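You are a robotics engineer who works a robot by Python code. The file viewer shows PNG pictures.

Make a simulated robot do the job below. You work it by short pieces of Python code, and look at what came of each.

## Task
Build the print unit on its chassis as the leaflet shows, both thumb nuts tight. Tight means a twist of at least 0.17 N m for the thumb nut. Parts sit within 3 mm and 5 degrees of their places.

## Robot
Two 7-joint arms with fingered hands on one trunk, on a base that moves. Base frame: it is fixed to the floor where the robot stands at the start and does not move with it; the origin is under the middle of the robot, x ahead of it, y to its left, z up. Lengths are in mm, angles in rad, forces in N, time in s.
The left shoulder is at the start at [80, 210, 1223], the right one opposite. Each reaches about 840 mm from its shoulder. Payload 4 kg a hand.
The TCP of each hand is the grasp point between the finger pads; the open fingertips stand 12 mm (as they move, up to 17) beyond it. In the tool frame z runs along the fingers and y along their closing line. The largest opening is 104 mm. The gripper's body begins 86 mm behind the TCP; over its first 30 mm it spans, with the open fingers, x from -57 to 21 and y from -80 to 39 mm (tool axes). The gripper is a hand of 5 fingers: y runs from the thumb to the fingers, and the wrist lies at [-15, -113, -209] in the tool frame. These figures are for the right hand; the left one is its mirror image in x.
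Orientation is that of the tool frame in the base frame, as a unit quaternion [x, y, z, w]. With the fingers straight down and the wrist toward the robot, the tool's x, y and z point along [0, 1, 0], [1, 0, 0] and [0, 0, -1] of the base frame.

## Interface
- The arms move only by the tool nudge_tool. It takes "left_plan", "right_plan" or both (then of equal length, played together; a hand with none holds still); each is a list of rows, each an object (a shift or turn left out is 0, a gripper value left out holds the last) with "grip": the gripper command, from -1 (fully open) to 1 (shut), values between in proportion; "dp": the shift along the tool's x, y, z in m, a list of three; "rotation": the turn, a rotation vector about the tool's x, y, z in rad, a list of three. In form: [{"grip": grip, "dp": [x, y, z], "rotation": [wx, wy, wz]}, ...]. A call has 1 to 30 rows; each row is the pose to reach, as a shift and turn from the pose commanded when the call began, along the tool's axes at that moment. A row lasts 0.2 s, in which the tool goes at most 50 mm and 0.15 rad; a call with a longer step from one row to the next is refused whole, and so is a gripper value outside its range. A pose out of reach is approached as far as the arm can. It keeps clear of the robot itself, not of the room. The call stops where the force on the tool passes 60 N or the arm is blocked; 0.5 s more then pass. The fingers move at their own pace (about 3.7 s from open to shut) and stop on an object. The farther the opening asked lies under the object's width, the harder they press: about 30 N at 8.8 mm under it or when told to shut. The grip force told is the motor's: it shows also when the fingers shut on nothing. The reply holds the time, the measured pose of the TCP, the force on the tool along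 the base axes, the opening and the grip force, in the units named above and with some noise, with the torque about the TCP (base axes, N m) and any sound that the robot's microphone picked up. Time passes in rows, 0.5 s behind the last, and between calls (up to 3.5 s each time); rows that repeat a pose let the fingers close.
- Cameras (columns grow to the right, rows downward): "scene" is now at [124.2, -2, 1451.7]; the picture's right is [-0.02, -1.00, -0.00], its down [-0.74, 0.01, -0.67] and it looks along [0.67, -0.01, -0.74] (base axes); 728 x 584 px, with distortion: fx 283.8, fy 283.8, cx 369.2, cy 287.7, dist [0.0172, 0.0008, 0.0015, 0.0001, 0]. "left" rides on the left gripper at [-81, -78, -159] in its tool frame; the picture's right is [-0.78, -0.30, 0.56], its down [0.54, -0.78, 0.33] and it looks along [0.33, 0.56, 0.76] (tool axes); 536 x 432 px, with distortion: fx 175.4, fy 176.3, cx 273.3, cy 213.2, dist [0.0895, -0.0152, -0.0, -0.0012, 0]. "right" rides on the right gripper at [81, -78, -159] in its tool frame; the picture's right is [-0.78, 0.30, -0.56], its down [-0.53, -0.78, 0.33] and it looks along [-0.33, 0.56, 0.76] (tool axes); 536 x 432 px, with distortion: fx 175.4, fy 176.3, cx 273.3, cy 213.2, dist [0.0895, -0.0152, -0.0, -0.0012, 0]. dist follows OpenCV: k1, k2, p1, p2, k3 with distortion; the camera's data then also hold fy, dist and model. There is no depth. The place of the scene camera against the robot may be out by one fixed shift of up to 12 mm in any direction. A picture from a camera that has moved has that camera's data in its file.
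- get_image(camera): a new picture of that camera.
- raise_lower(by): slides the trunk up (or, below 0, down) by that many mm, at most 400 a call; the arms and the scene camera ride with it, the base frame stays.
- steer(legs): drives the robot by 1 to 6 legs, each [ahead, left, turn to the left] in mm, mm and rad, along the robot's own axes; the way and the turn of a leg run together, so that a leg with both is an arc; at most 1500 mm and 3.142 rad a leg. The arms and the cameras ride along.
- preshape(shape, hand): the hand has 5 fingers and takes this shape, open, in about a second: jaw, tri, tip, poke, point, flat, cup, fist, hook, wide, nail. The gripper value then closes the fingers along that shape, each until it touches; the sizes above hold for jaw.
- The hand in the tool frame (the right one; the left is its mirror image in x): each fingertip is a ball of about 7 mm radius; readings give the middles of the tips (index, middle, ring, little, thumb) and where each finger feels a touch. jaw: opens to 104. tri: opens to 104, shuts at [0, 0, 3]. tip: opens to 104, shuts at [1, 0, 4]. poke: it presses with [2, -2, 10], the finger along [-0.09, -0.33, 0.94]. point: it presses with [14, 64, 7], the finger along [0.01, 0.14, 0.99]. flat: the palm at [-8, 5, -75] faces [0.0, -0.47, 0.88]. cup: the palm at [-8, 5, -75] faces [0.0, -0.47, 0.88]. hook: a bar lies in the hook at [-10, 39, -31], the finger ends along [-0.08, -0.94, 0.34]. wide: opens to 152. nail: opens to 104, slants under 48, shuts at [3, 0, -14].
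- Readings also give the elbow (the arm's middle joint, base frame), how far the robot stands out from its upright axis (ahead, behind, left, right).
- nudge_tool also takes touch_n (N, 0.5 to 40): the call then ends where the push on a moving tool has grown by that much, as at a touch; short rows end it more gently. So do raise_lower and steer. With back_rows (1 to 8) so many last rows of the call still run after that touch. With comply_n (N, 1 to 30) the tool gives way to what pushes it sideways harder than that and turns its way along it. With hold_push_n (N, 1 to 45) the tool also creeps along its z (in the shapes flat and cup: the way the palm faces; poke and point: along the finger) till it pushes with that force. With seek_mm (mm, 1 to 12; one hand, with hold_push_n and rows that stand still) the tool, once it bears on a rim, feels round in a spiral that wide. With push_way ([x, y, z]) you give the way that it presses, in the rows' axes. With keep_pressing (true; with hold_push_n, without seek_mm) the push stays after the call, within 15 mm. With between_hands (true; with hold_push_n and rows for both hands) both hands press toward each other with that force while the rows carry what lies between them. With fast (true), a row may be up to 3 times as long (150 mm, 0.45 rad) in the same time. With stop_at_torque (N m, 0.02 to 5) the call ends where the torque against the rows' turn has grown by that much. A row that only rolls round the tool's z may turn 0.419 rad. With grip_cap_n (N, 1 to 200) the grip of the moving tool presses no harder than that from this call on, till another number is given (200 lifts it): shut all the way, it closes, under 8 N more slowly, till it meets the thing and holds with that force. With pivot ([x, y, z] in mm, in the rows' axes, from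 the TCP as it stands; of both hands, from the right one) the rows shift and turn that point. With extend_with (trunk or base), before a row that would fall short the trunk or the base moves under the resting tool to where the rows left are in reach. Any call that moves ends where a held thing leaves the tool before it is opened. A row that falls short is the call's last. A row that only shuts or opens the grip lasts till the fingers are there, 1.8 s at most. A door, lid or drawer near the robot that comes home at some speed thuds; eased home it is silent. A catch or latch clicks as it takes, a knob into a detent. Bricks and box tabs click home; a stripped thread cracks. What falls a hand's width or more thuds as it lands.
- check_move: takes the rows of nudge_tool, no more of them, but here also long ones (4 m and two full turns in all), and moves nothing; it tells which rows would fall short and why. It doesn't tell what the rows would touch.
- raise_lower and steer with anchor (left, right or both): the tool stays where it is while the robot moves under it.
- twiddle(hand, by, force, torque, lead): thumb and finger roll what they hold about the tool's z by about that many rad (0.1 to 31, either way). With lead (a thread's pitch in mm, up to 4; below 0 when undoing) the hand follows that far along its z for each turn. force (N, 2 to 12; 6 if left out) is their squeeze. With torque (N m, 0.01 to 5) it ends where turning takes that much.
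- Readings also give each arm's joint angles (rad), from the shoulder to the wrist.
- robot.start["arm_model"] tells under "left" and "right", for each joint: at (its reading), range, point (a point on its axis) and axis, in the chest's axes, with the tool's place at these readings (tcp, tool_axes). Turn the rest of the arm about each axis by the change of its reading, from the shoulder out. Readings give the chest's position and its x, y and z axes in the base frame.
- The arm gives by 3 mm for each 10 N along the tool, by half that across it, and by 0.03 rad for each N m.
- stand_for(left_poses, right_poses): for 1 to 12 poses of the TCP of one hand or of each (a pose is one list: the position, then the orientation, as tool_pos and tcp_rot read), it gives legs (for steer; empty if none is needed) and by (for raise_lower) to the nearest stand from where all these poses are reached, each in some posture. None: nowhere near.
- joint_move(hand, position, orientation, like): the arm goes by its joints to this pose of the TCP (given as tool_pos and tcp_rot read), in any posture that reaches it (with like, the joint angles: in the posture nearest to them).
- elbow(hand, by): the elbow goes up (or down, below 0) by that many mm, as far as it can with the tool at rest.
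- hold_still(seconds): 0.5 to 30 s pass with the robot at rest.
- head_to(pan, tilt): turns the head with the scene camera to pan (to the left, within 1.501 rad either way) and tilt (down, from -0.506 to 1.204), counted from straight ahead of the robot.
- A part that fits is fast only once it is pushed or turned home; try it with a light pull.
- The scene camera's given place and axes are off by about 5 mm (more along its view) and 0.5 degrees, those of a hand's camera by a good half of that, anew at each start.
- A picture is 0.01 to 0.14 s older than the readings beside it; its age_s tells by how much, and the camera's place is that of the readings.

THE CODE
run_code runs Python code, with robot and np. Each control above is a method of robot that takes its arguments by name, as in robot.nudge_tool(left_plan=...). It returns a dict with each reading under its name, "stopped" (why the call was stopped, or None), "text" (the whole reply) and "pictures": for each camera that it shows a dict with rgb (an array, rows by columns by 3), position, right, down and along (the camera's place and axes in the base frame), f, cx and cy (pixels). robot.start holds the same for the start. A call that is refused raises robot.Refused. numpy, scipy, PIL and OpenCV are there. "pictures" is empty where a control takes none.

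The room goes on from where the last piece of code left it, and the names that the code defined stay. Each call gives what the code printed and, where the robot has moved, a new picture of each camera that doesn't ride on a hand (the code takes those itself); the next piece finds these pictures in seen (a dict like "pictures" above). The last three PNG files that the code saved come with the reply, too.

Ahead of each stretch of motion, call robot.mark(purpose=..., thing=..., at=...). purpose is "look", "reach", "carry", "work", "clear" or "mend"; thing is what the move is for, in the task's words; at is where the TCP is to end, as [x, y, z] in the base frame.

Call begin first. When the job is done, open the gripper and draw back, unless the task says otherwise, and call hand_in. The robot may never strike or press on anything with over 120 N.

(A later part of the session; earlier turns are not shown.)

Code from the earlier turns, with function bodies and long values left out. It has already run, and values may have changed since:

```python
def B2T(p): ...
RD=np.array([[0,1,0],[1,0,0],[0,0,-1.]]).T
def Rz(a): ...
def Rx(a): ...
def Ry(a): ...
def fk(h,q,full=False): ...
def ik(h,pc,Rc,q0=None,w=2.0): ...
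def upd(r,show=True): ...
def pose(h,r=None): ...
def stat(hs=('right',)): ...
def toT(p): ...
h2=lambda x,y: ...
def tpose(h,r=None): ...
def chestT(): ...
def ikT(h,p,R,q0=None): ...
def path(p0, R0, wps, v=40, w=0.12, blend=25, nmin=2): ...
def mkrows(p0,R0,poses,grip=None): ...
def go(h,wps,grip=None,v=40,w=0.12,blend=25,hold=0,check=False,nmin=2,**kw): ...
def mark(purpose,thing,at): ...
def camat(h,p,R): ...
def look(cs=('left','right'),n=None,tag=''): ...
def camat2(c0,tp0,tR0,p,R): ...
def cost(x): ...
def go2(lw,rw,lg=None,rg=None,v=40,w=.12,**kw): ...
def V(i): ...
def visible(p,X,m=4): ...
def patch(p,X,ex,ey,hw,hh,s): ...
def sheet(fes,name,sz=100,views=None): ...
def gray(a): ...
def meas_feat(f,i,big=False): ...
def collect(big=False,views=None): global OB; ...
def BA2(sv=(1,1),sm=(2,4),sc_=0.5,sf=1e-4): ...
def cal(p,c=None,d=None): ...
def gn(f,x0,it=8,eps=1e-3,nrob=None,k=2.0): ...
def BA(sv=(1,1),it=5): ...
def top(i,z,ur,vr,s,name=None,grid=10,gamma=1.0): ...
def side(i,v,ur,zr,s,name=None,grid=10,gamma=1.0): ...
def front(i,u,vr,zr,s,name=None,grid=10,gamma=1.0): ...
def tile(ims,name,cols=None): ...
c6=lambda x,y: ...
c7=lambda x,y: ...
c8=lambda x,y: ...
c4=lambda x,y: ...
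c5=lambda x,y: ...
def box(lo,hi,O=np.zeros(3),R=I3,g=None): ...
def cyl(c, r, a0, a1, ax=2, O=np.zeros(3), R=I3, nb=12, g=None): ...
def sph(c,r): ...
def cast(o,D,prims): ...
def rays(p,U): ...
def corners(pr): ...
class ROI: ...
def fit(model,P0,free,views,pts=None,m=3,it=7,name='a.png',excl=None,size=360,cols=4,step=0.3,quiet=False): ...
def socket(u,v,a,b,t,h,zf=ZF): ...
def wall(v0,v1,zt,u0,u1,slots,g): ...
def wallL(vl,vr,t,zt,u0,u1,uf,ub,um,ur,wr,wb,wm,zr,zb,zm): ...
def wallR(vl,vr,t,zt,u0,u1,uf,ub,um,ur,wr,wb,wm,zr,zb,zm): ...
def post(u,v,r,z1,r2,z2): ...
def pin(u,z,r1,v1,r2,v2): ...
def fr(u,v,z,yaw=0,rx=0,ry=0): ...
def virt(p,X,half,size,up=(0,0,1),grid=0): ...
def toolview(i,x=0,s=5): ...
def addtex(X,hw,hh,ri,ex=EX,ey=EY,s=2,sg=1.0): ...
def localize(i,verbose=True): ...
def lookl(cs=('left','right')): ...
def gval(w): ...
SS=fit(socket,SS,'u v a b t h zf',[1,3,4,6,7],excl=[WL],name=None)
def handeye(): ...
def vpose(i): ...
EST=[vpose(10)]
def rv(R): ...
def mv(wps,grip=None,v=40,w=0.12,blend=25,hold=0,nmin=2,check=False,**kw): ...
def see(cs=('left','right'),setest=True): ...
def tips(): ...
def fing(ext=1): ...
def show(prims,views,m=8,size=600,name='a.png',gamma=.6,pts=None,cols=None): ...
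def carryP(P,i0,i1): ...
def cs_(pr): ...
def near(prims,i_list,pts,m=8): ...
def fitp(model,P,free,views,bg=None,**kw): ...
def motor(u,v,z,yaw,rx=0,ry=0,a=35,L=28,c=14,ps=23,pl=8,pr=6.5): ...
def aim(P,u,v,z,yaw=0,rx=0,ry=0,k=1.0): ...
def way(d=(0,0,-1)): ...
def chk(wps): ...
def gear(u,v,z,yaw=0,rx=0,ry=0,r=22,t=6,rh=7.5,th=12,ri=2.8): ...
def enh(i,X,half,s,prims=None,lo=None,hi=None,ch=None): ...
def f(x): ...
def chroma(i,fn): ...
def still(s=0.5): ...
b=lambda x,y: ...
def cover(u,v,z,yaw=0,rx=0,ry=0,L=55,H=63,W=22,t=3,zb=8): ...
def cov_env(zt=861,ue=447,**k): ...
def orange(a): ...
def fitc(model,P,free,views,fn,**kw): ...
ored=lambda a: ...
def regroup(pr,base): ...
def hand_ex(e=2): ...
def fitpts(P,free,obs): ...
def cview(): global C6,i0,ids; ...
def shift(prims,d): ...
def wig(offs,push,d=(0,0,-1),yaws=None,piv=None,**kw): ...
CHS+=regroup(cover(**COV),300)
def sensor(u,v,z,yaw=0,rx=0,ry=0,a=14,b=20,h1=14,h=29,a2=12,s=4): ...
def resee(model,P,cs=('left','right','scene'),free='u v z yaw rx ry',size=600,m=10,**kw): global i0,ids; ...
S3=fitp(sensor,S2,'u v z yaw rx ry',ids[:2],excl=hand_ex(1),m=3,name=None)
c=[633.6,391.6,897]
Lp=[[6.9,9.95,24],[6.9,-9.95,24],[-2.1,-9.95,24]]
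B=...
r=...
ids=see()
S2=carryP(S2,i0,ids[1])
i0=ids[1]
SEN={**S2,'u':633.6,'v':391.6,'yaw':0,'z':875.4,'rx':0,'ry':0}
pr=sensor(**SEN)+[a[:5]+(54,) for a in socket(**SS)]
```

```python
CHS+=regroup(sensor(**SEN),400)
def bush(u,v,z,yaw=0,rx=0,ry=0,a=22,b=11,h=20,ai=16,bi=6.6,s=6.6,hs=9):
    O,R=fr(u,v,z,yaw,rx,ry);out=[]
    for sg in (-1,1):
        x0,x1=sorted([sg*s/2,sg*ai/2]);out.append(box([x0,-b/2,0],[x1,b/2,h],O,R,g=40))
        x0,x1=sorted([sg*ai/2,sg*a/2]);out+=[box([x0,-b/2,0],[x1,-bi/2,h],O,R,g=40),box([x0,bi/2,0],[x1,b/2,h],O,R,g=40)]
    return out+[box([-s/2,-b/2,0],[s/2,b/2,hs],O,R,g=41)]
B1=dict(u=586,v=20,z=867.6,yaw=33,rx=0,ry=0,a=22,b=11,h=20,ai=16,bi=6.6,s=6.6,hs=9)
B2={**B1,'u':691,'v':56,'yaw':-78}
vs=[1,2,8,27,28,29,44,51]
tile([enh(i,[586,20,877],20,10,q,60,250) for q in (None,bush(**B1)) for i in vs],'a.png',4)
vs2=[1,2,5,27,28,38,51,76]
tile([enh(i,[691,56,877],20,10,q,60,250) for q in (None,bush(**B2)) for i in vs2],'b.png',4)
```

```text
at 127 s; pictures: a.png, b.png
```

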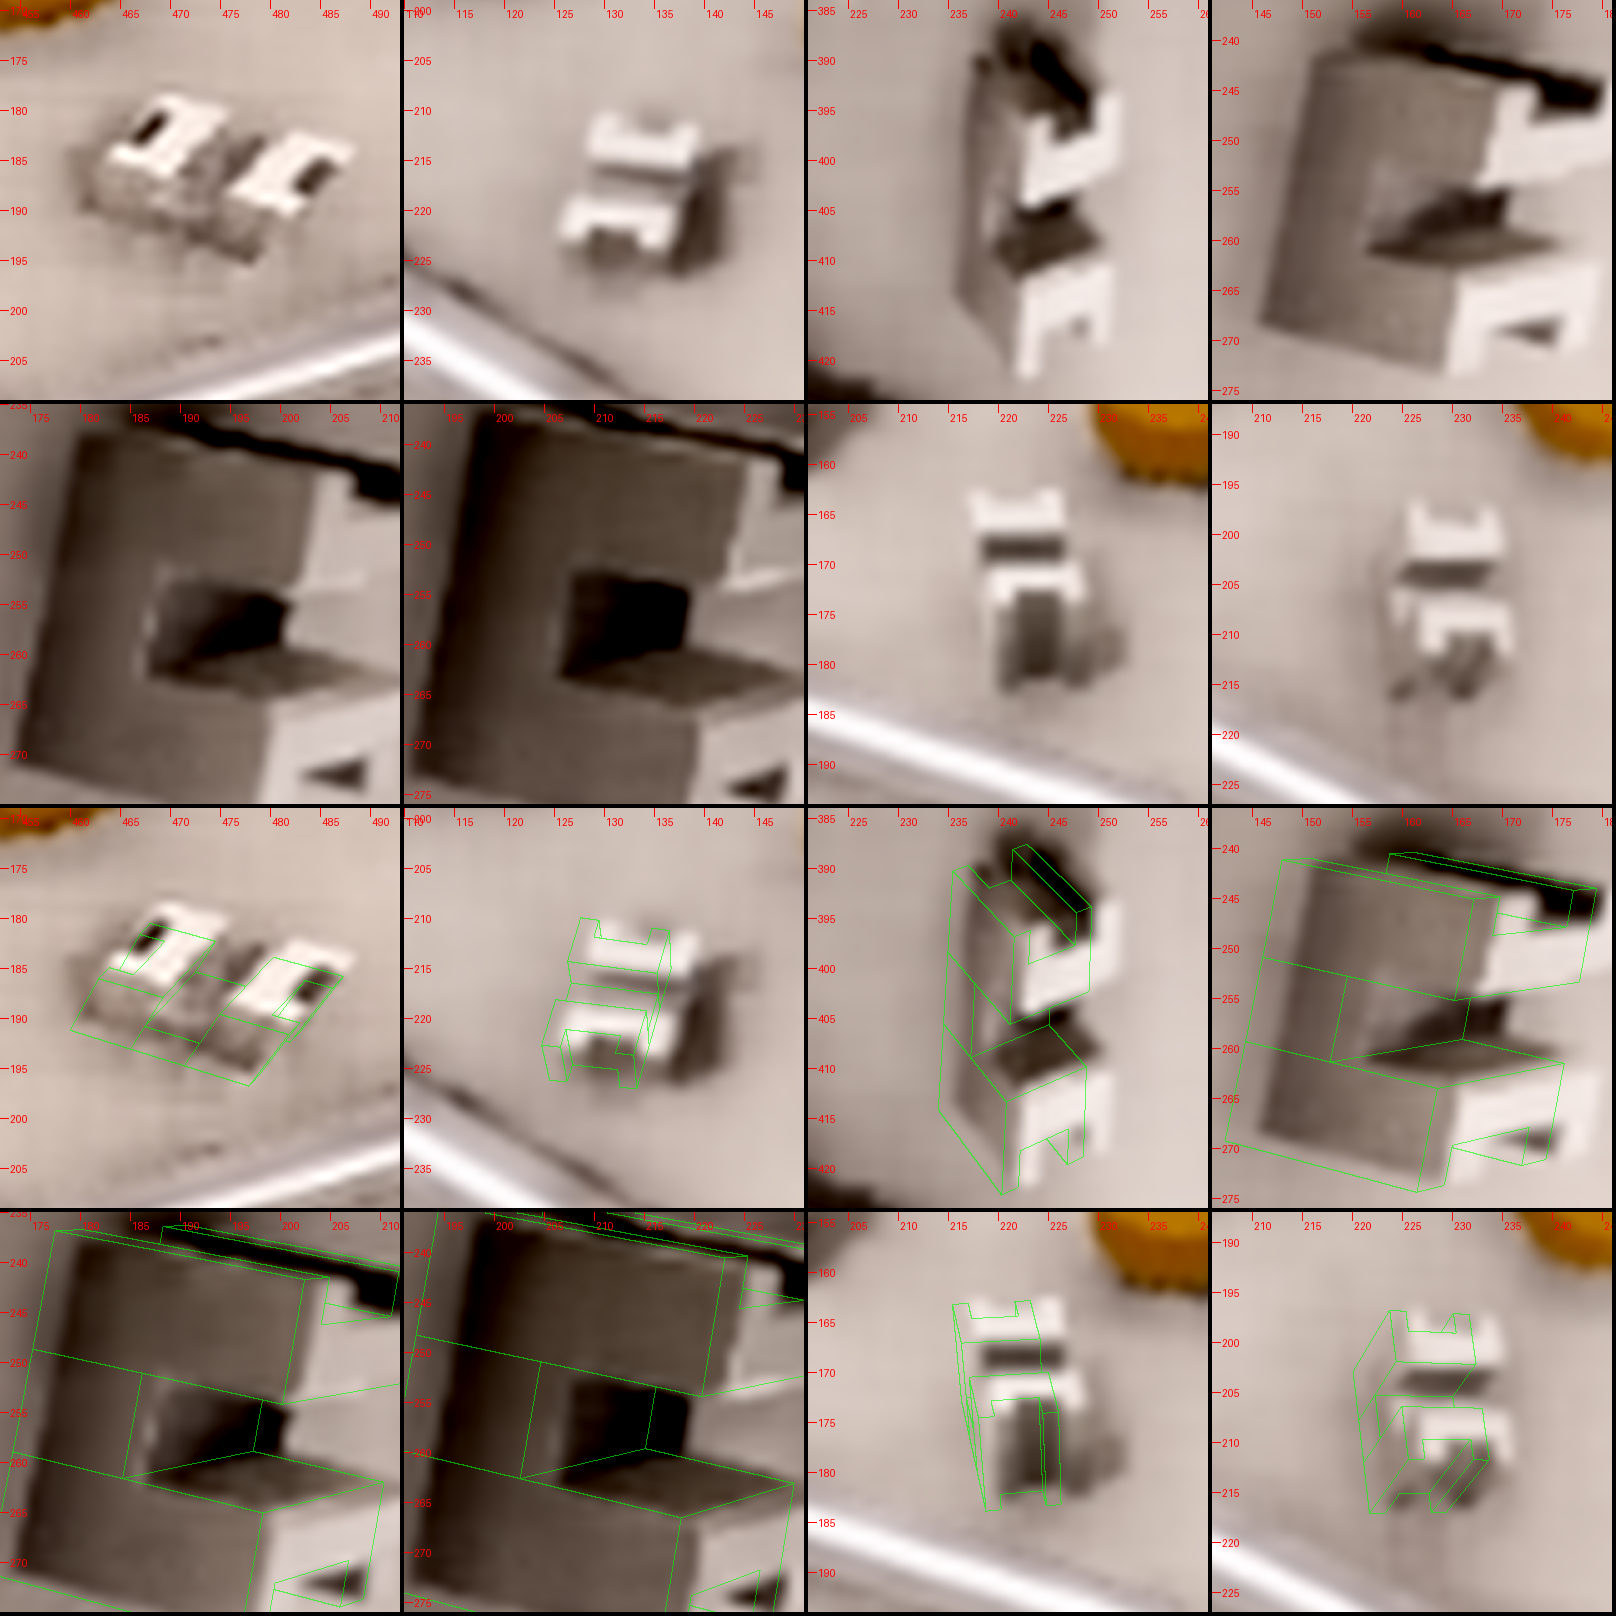

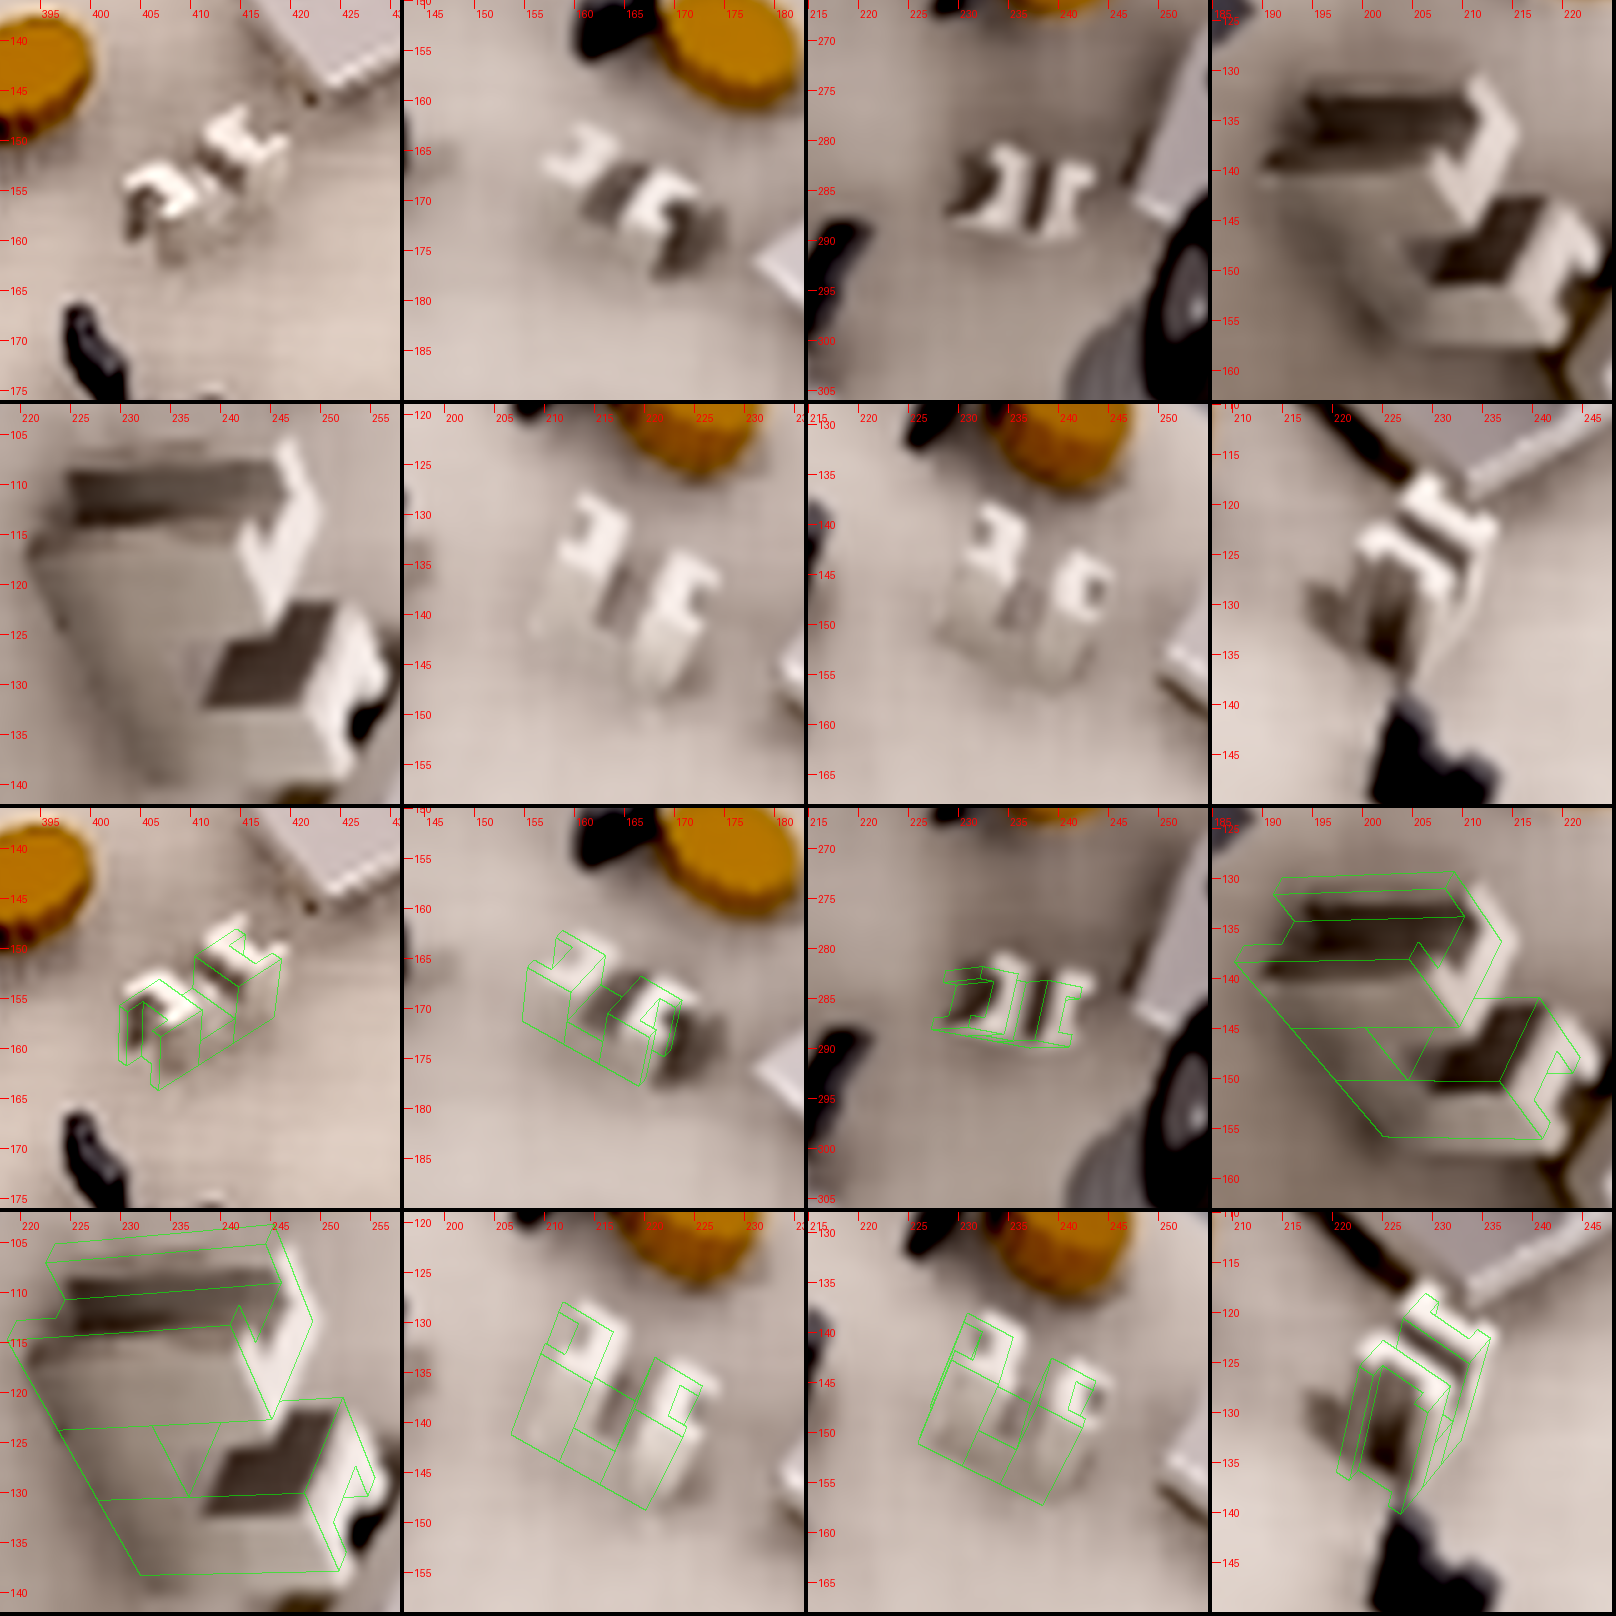

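```python
B1=fit(bush,{**B1,'u':587.6,'v':17.5},'u v yaw a b h ai bi s hs',[1,2,5,8,27,38,42,44,51],it=14,size=300,name=None);ims=fit.ims
B2=fit(bush,{**B1,'u':691.7,'v':54,'yaw':-78},'u v yaw',[1,2,5,27,38,42,44,51,76],it=14,size=300,name=None);ims+=fit.ims
tile(ims,'a.png',6)
tile([side(54,426.7,(535,685),(885,925),10),side(16,317.6,(535,685),(885,925),10),side(7,426.7,(535,685),(885,925),10)],'b.png',1)
tile([top(i,914.5,(535,685),vr,9) for i,vr in [(80,(412,436)),(87,(412,436)),(73,(412,436)),(73,(303,327)),(8,(303,327)),(31,(303,327)),(36,(303,327))]],'c.png')
```

```text
rms 14.4 u=587.68(0.03) v=17.41(0.03) yaw=32.45(0.14) a=21.98(0.08) b=13.04(0.07) h=19.80(0.04) ai=16.29(0.09) bi=6.80(0.11) s=6.55(0.06) hs=9.24(0.24)
rms 15.3 u=692.75(0.05) v=54.12(0.04) yaw=-78.55(0.17)
at 127 s; pictures: a.png, b.png, c.png
```

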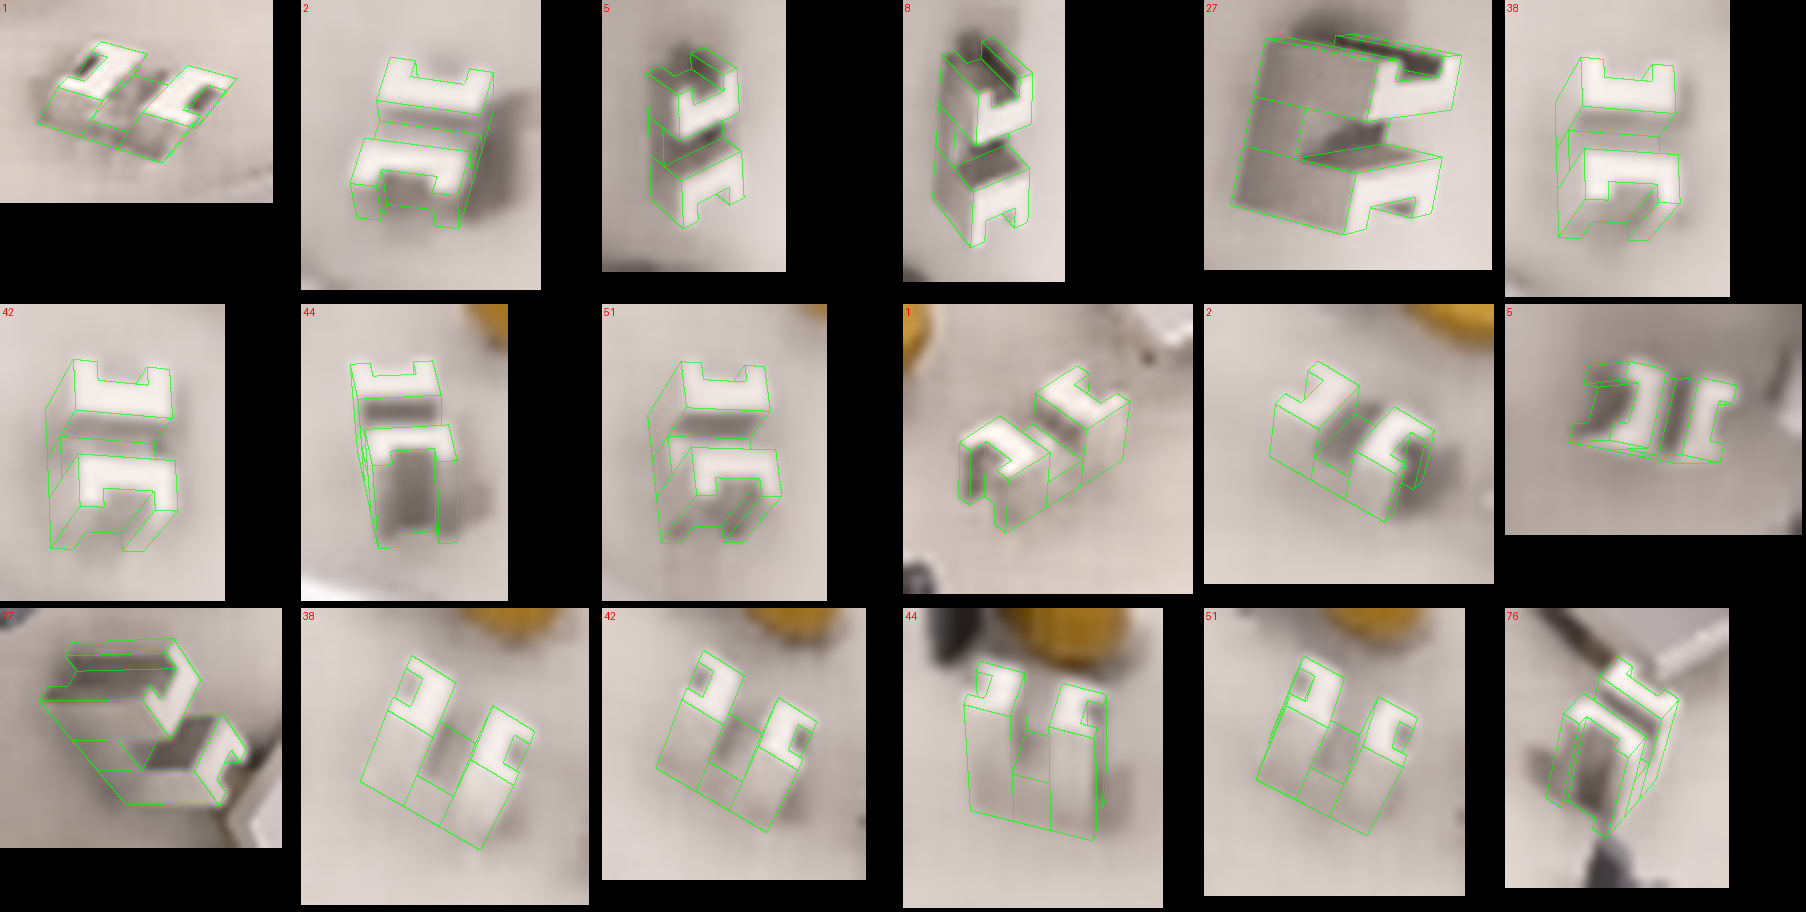

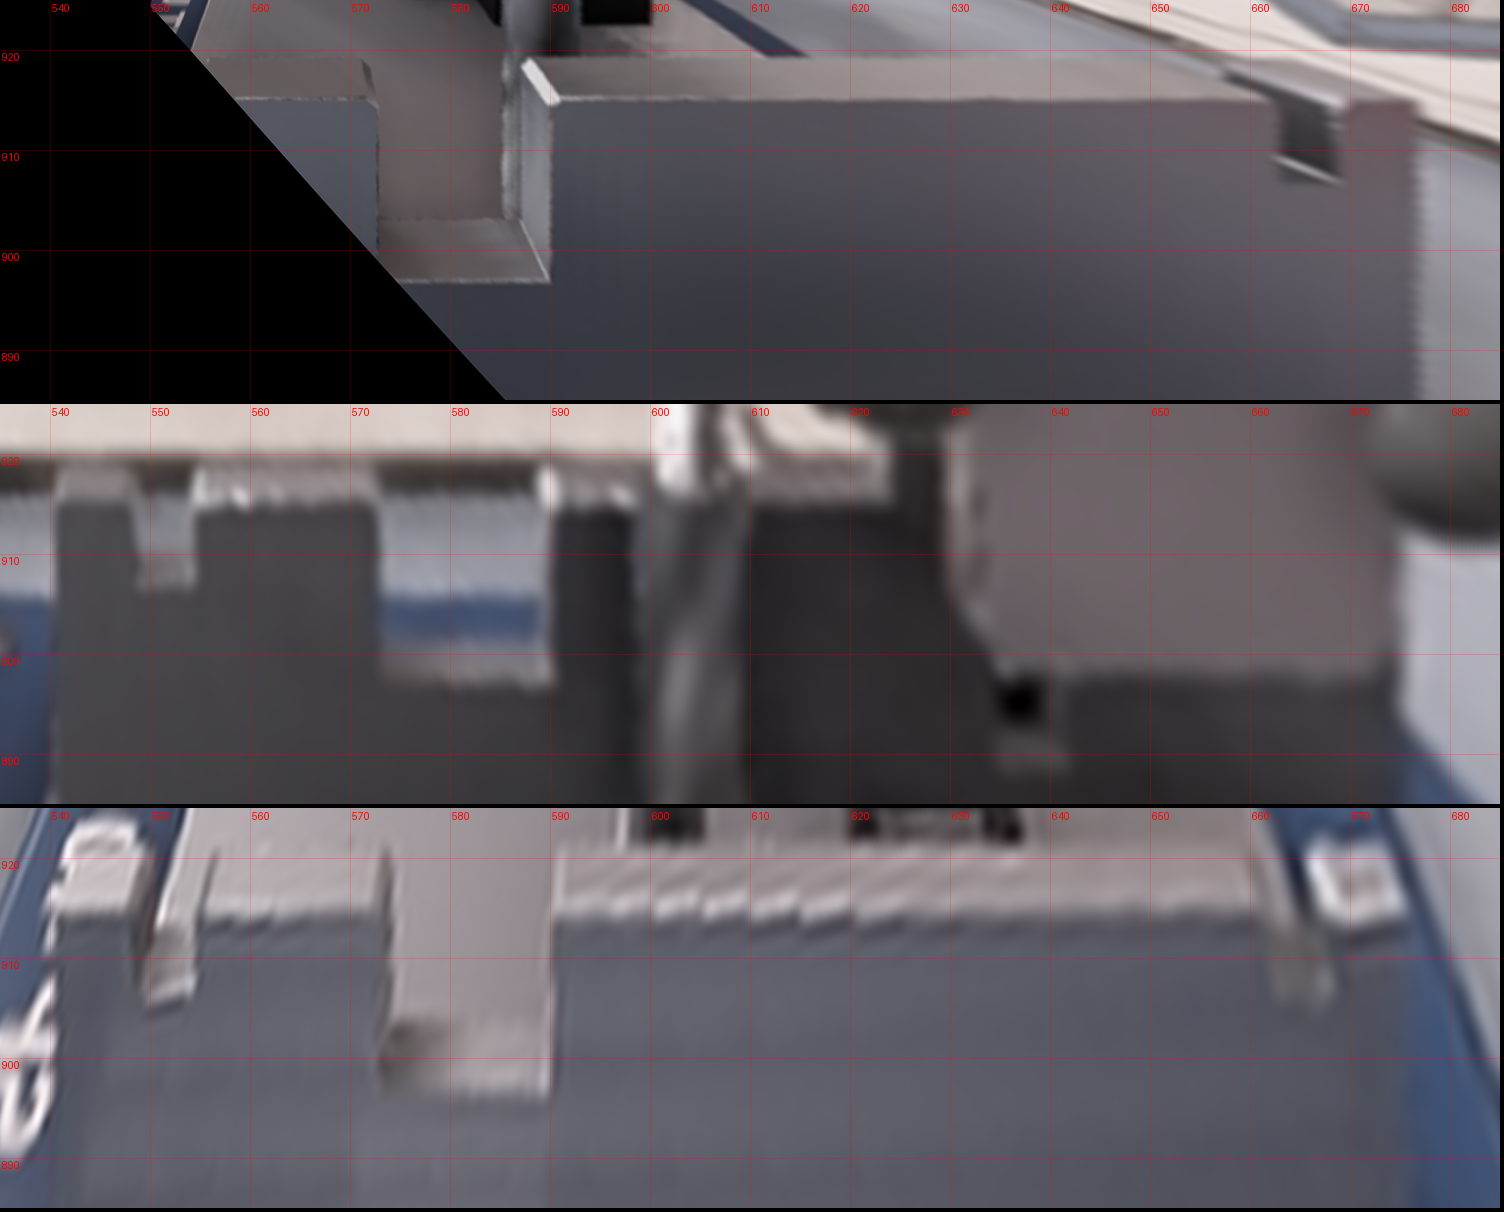

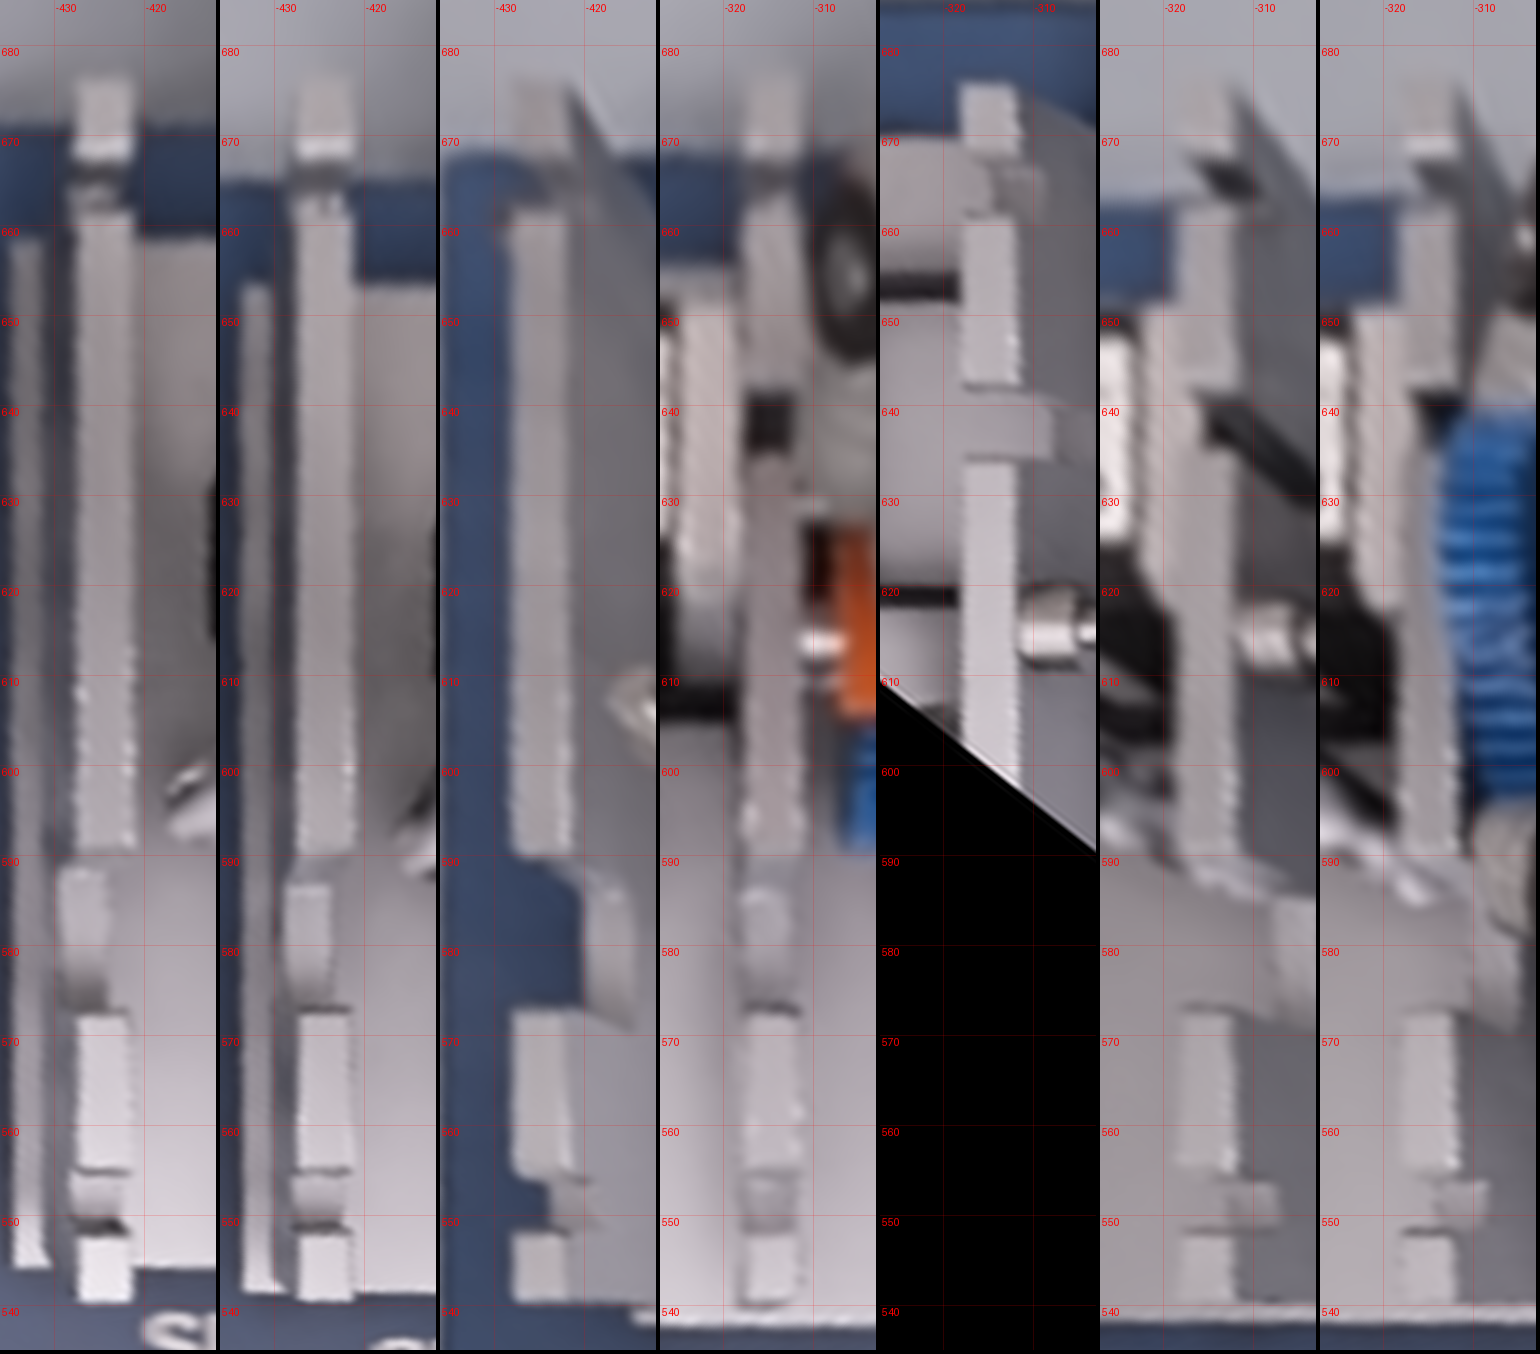

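```python
p,R=EST[0]
r=mv([(p+[0,0,3],R)],v=1.5,touch_n=8,hold=1)
assert EST[0][0][2]<900.5
Gb=Rx(-14)@RD
Ob,Rb=fr(B1['u'],B1['v'],B1['z'],B1['yaw']);pb=Ob+Rb@(np.array([0,0,15.8])-Gb@[0.5,0,3.6]);Rg=Rb@Gb
mark('clear','sensor',p+[0,0,60])
r=mv([(p+[0,0,1.5],R)],grip=gval(22),hold=1)
mark('reach','bearing',pb)
r=mv([(p+[0,-6,75],R),([600,200,975],Rz(20)@Gb),(pb+[0,10,50],Rg),(pb+[0,0,20],Rg)],grip=lambda q:gval(22) if q[2]<950 and q[1]>300 else gval(34),v=34,blend=18);print(r['right_fingertips'])
ids=see(('right','scene'))
Bx=fit(bush,B1,'u v yaw',ids[:1],excl=hand_ex(),name=None)
tp=tips();ims=show([sph(tp[k],7) for k in (0,4)]+bush(**B1),ids[:1],size=700,m=14,name=None)
tile(ims+[enh(ids[1],[633,391,890],14,24,sensor(**SEN),0,200)],'a.png')
```

```text
right T [633.6 390.1 897.4] rot [ 9.3 -0.8  1.2] F [ 1.7 -0.2 -2.1] M [ 0.01 -0.07  0.  ] w 7.1 g 16.2 stop None t 129.2
    {'right_touch': [[1.3, 8.2, 3.8], None, None, None, [0.8, -5.8, 2.7]]}
    read-aim [-1.1  0.6 -1.7] [-0.15  0.03 -0.14]
right T [633.4 389.1 896.4] rot [ 9.3 -0.8  1.3] F [ 0.3 -0.   0. ] M [ 0.01 -0.01 -0.03] w 23.1 g 0.0 stop None t 130.9
    read-aim [-1.2 -0.3 -1.2] [-0.15  0.01  0.02]
right T [587.2  16.3 904.8] rot [-13.7  -3.6  32.6] F [-0.1  0.2 -0.4] M [ 0.02  0.02 -0.01] w 34.6 g 0.0 stop None t 135.0
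    read-aim [-0.3 -1.5 -2.2] [-0.22  0.3   0.24]
[[-0.2, 23.6, 4.9], [-8.0, -4.0, -46.6], [-25.7, -8.2, -55.2], [-35.8, -8.5, -61.2], [0.2, -25.4, 3.4]]
views [(90, 'right'), (91, 'scene')]
loc 90 right 10 chi 0.9 [ 0.42  0.12  0.4  -0.13  0.21  0.29] [0.13 0.22 0.21]
loc 91 scene 22 chi 0.8 [ 0.    0.2   0.   -0.01 -0.01 -0.18] [0.26 0.31 0.41]
vis pose [587.51  17.56 906.03] vis-aim [ 0.04 -0.18 -0.99] [-0.2   0.25  0.13]
rms 13.7 u=588.17(0.15) v=16.87(0.13) yaw=34.83(0.73)
at 135 s; pictures: scene, a.png
```

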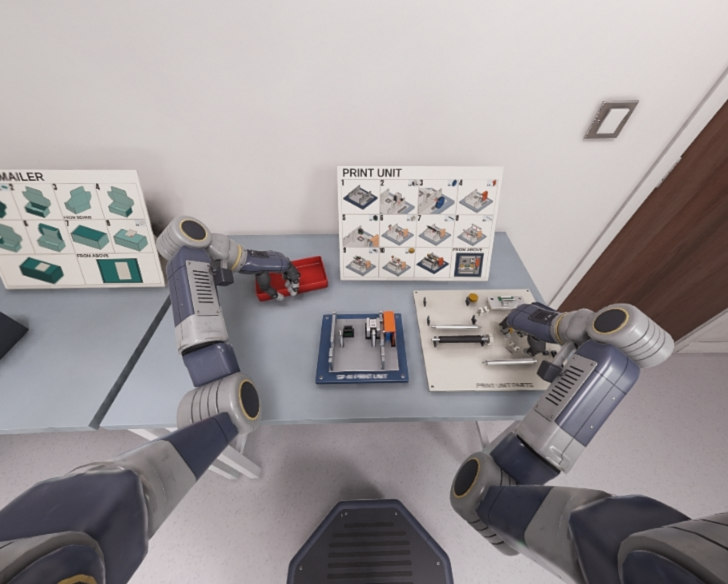

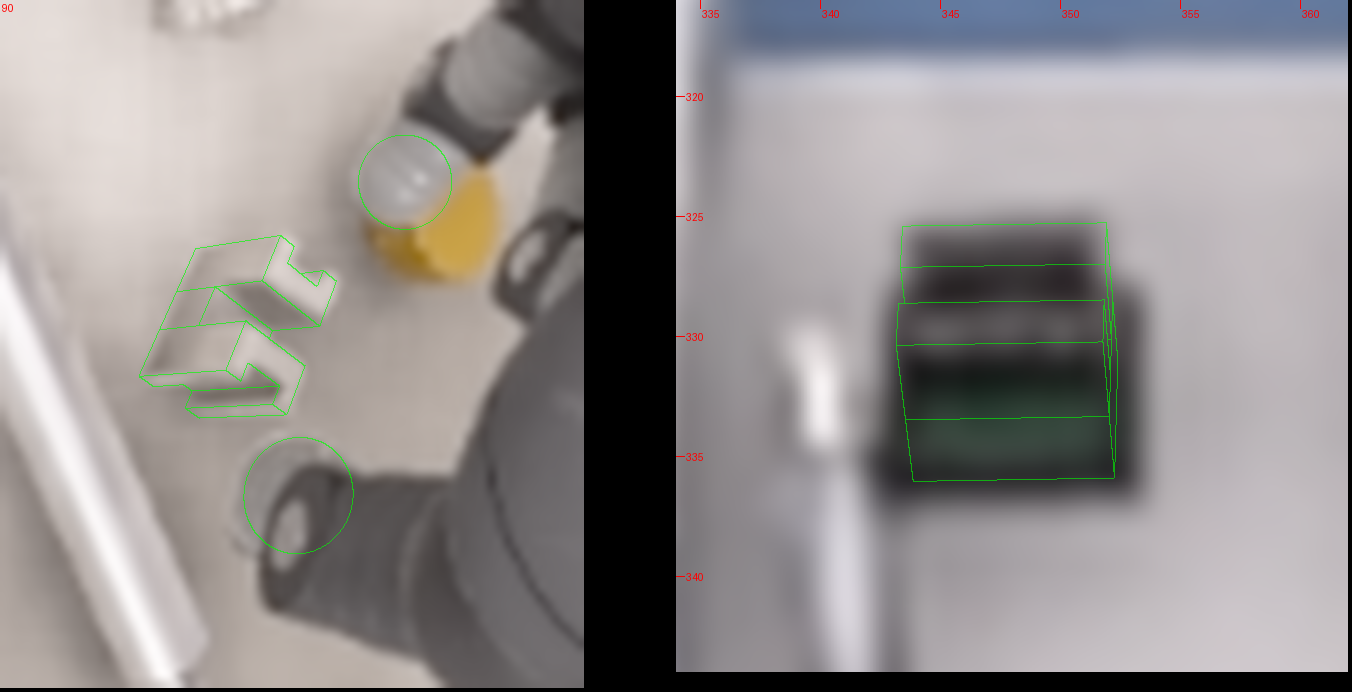

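```python
r=mv([(pb+[0.4,-0.3,0],Rg)],grip=gval(26),v=6)
r=mv(None,grip=1,hold=1,grip_cap_n=12);print(r['right_fingertips'])
ids=see(('right',));i0=ids[0]
Bx=fit(bush,B1,'u v yaw',ids[:1],excl=hand_ex(0),name=None)
tp=tips();ims=show([sph(tp[k],7) for k in (0,4)]+bush(**Bx),ids[:1],size=700,m=14)
```

```text
right T [587.6  17.7 888.4] rot [-13.2  -4.3  32.3] F [-0.3 -0.1  0.7] M [-0.01  0.03 -0.03] w 26.5 g 0.1 stop None t 136.5
    read-aim [-0.2  0.2  1.4] [ 0.48 -0.15  0.07]
right T [587.5  17.6 888.5] rot [-13.2  -4.3  32.3] F [ 0.6 -0.5  0.3] M [0.03 0.01 0.  ] w 16.6 g 5.4 stop None t 137.8
    {'left_mean force': [0.1, 0.01, 0.08], 'right_mean force': [0.15, 0.1, -0.11], 'right_touch': [[0.7, 11.1, 3.8], None, None, None, [1.0, -11.7, 2.2]]}
    read-aim [-0.3  0.2  1.5] [ 0.48 -0.15  0.07]
[[-0.4, 15.0, 4.3], [-7.9, -3.9, -52.9], [-25.0, -6.4, -61.0], [-36.5, -7.2, -66.0], [-0.4, -16.0, 3.4]]
views [(92, 'right')]
loc 92 right 9 chi 1.1 [ 1.3   0.89 -0.11  1.    0.82  0.6 ] [0.12 0.22 0.19]
vis pose [587.93  18.73 888.06] vis-aim [0.06 1.3  1.05] [ 0.25 -0.15  0.07]
rms 12.0 u=587.63(0.28) v=17.71(0.04) yaw=36.61(1.06)
at 138 s; pictures: scene, a.png
```

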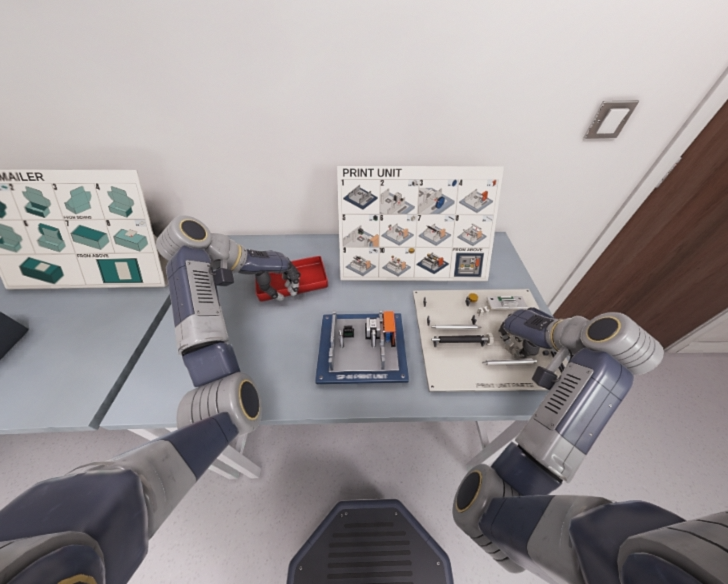

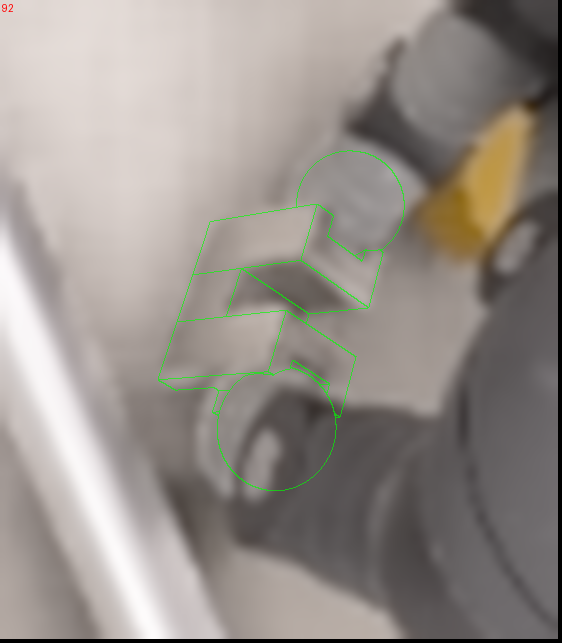

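```python
Bx={**Bx,'yaw':33.0}
t=aim(Bx,581.5,314.8,923)
mark('carry','bearing',t[0]-[0,0,17])
p,R=EST[0]
r=mv([(p+[0,0,14],R)],v=6,grip=1,grip_cap_n=13);print(r['right_fingertips'])
assert r['right_width']>13 and r['right_grip_force']>4
r=mv([(p+[-4,25,60],R),(t[0]+[-22,-60,28],t[1]),(t[0]+[-6,0,16],t[1]),t],v=28,w=.11,blend=12);print(r['right_fingertips'])
Bx=resee(bush,Bx)
```

```text
right T [587.9  17.5 902.5] rot [-13.3  -4.3  32.3] F [-0.2 -0.2  0.6] M [-0.01 -0.    0.03] w 16.6 g 6.2 stop None t 138.9
    {'right_touch': [[1.1, 10.6, 4.2], None, None, None, [0.9, -10.8, 3.0]]}
    read-aim [-0.1 -1.2  0.4] [ 0.18 -0.1   0.01]
[[-0.4, 15.0, 4.3], [-8.1, -2.8, -58.3], [-25.4, -5.5, -64.8], [-37.2, -5.7, -70.6], [-0.4, -16.0, 3.4]]
right T [581.5 315.8 943.4] rot [-13.8  -0.2  -0.6] F [0.3 1.9 0.6] M [ 0.04 -0.04  0.03] w 16.1 g 10.2 stop None t 142.7
    {'right_touch': [[-0.4, 12.0, 4.8], None, None, None, [-0.3, -10.8, 3.8]]}
    read-aim [-0.9  0.3 -0.1] [ 0.03  0.   -0.07]
[[0.6, 15.4, 4.3], [-8.0, -3.3, -58.7], [-25.4, -5.5, -64.8], [-37.0, -6.3, -70.8], [-0.4, -16.0, 3.4]]
views [(93, 'left'), (94, 'right'), (95, 'scene')]
loc 93 left 20 chi 1.7 [-0.63  0.24  0.73 -0.37 -1.46 -0.27] [0.16 0.09 0.12]
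loc 94 right 15 chi 1.6 [ 1.   -0.23  0.58  1.24 -0.24 -0.59] [0.1  0.1  0.18]
loc 95 scene 19 chi 0.7 [ 0.12  0.3  -0.01 -0.15  0.02 -0.23] [0.36 0.44 0.4 ]
vis pose [582.19 315.55 942.68] vis-aim [-0.12  0.06 -0.79] [ 0.01  0.05 -0.23]
pred u=581.36 v=314.86 z=922.21 yaw=-0.23 rx=0.01 ry=0.05
rms 16.6 u=580.83(0.10) v=315.56(0.13) z=922.71(0.09) yaw=-2.14(0.27) rx=0.95(0.31) ry=1.27(0.27)
at 143 s; pictures: scene, a.png
```

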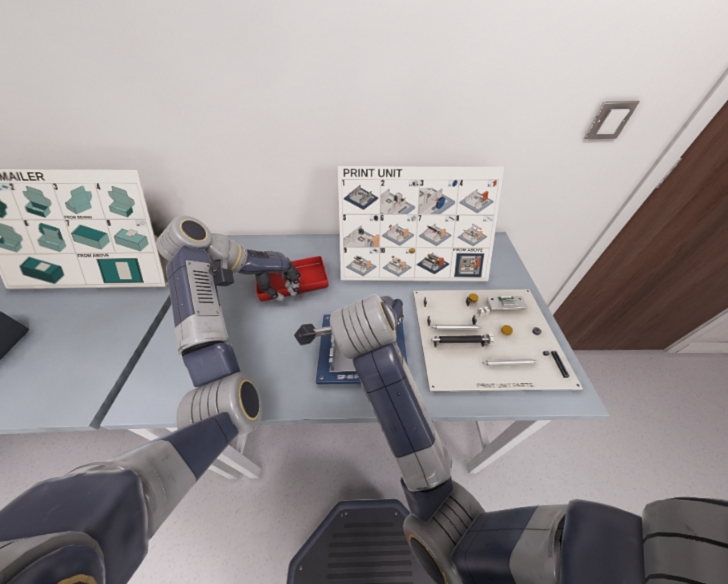

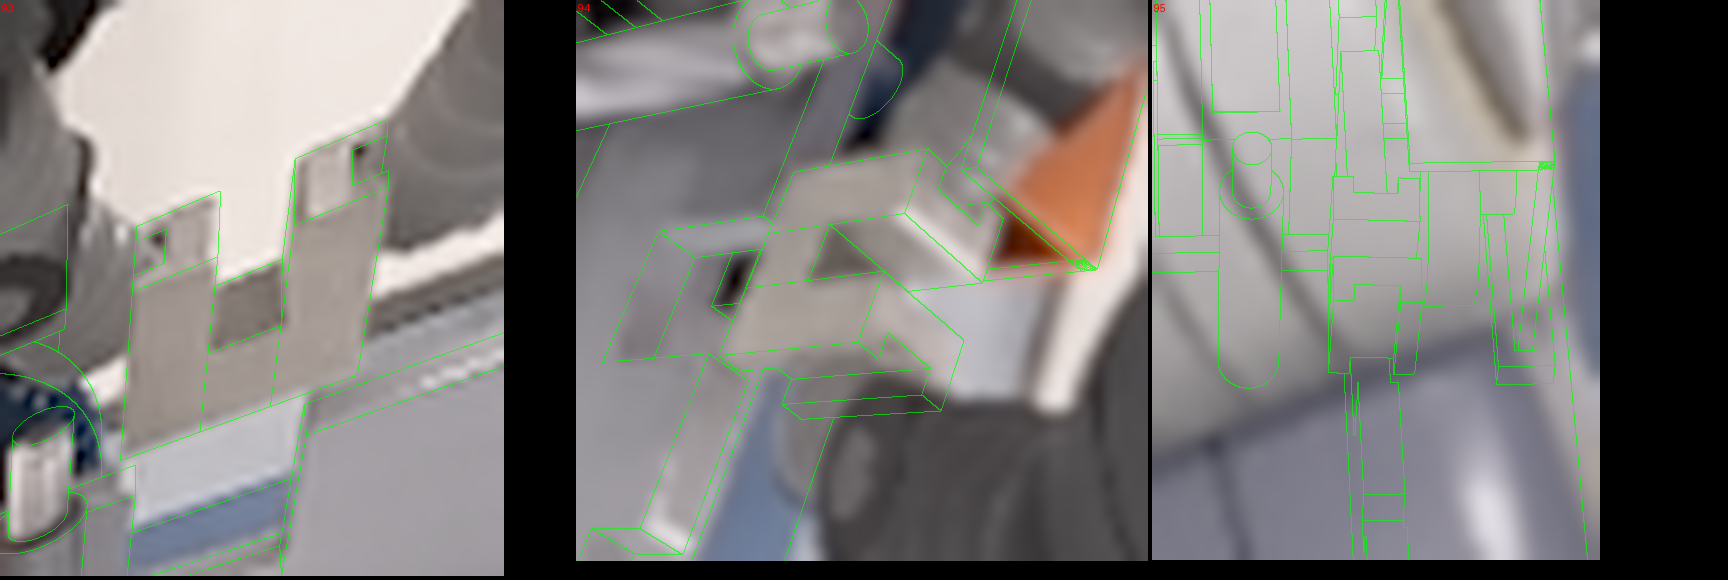

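```python
Bx={**Bx,'v':315.35,'z':922.55,'yaw':-1.5,'rx':.6,'ry':1.0}
t1=aim(Bx,581.5,314.65,917.5);t=aim(Bx,581.5,314.65,906.5)
mark('work','bearing',t[0])
r=mv([t1,t],v=1.5,blend=1,w=.02,touch_n=3);print(r['right_fingertips'])
Bx=resee(bush,Bx,cs=('left','right'),size=700)
```

```text
right T [581.4 313.4 934.8] rot [-14.6  -1.4   0.7] F [-0.7 -0.  -0.1] M [-0.03  0.   -0.04] w 16.4 g 10.3 stop stopped in row 9 (right hand): the force on the tool changed by as much as was asked; the commanded pose now lies on the row's line, as far along as the tool got t 145.0
    {'right_touch': [[0.2, 11.3, 3.6], None, None, None, [1.4, -11.1, 3.2]], 'heard': 'pop', 'stopped in row 9 (right hand)': "the force on the tool changed by as much as was asked; the commanded pose now lies on the row's line, as far along as the tool got"}
    read-aim [-1.1 -1.7  8.2] [-0.12 -0.07  0.09]
[[0.6, 15.4, 4.3], [-8.0, -3.4, -58.3], [-25.4, -5.5, -64.8], [-37.0, -6.3, -70.8], [-0.6, -14.6, 3.5]]
views [(96, 'left'), (97, 'right')]
loc 96 left 20 chi 1.7 [-0.45  0.2   0.52 -0.31 -1.16 -0.21] [0.16 0.09 0.12]
loc 97 right 14 chi 1.5 [ 1.4   1.16  0.64  0.55 -0.15 -0.08] [0.1  0.1  0.19]
vis pose [583.17 313.56 934.01] vis-aim [ 1.8   0.19 -0.79] [ 0.09  0.06 -0.08]
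pred u=582.19 v=313.12 z=913.87 yaw=0.01 rx=-0.02 ry=-0.01
rms 20.2 u=582.09(0.10) v=314.25(0.17) z=914.23(0.11) yaw=0.30(0.38) rx=1.96(0.38) ry=-0.17(0.32)
at 145 s; pictures: scene, a.png
```

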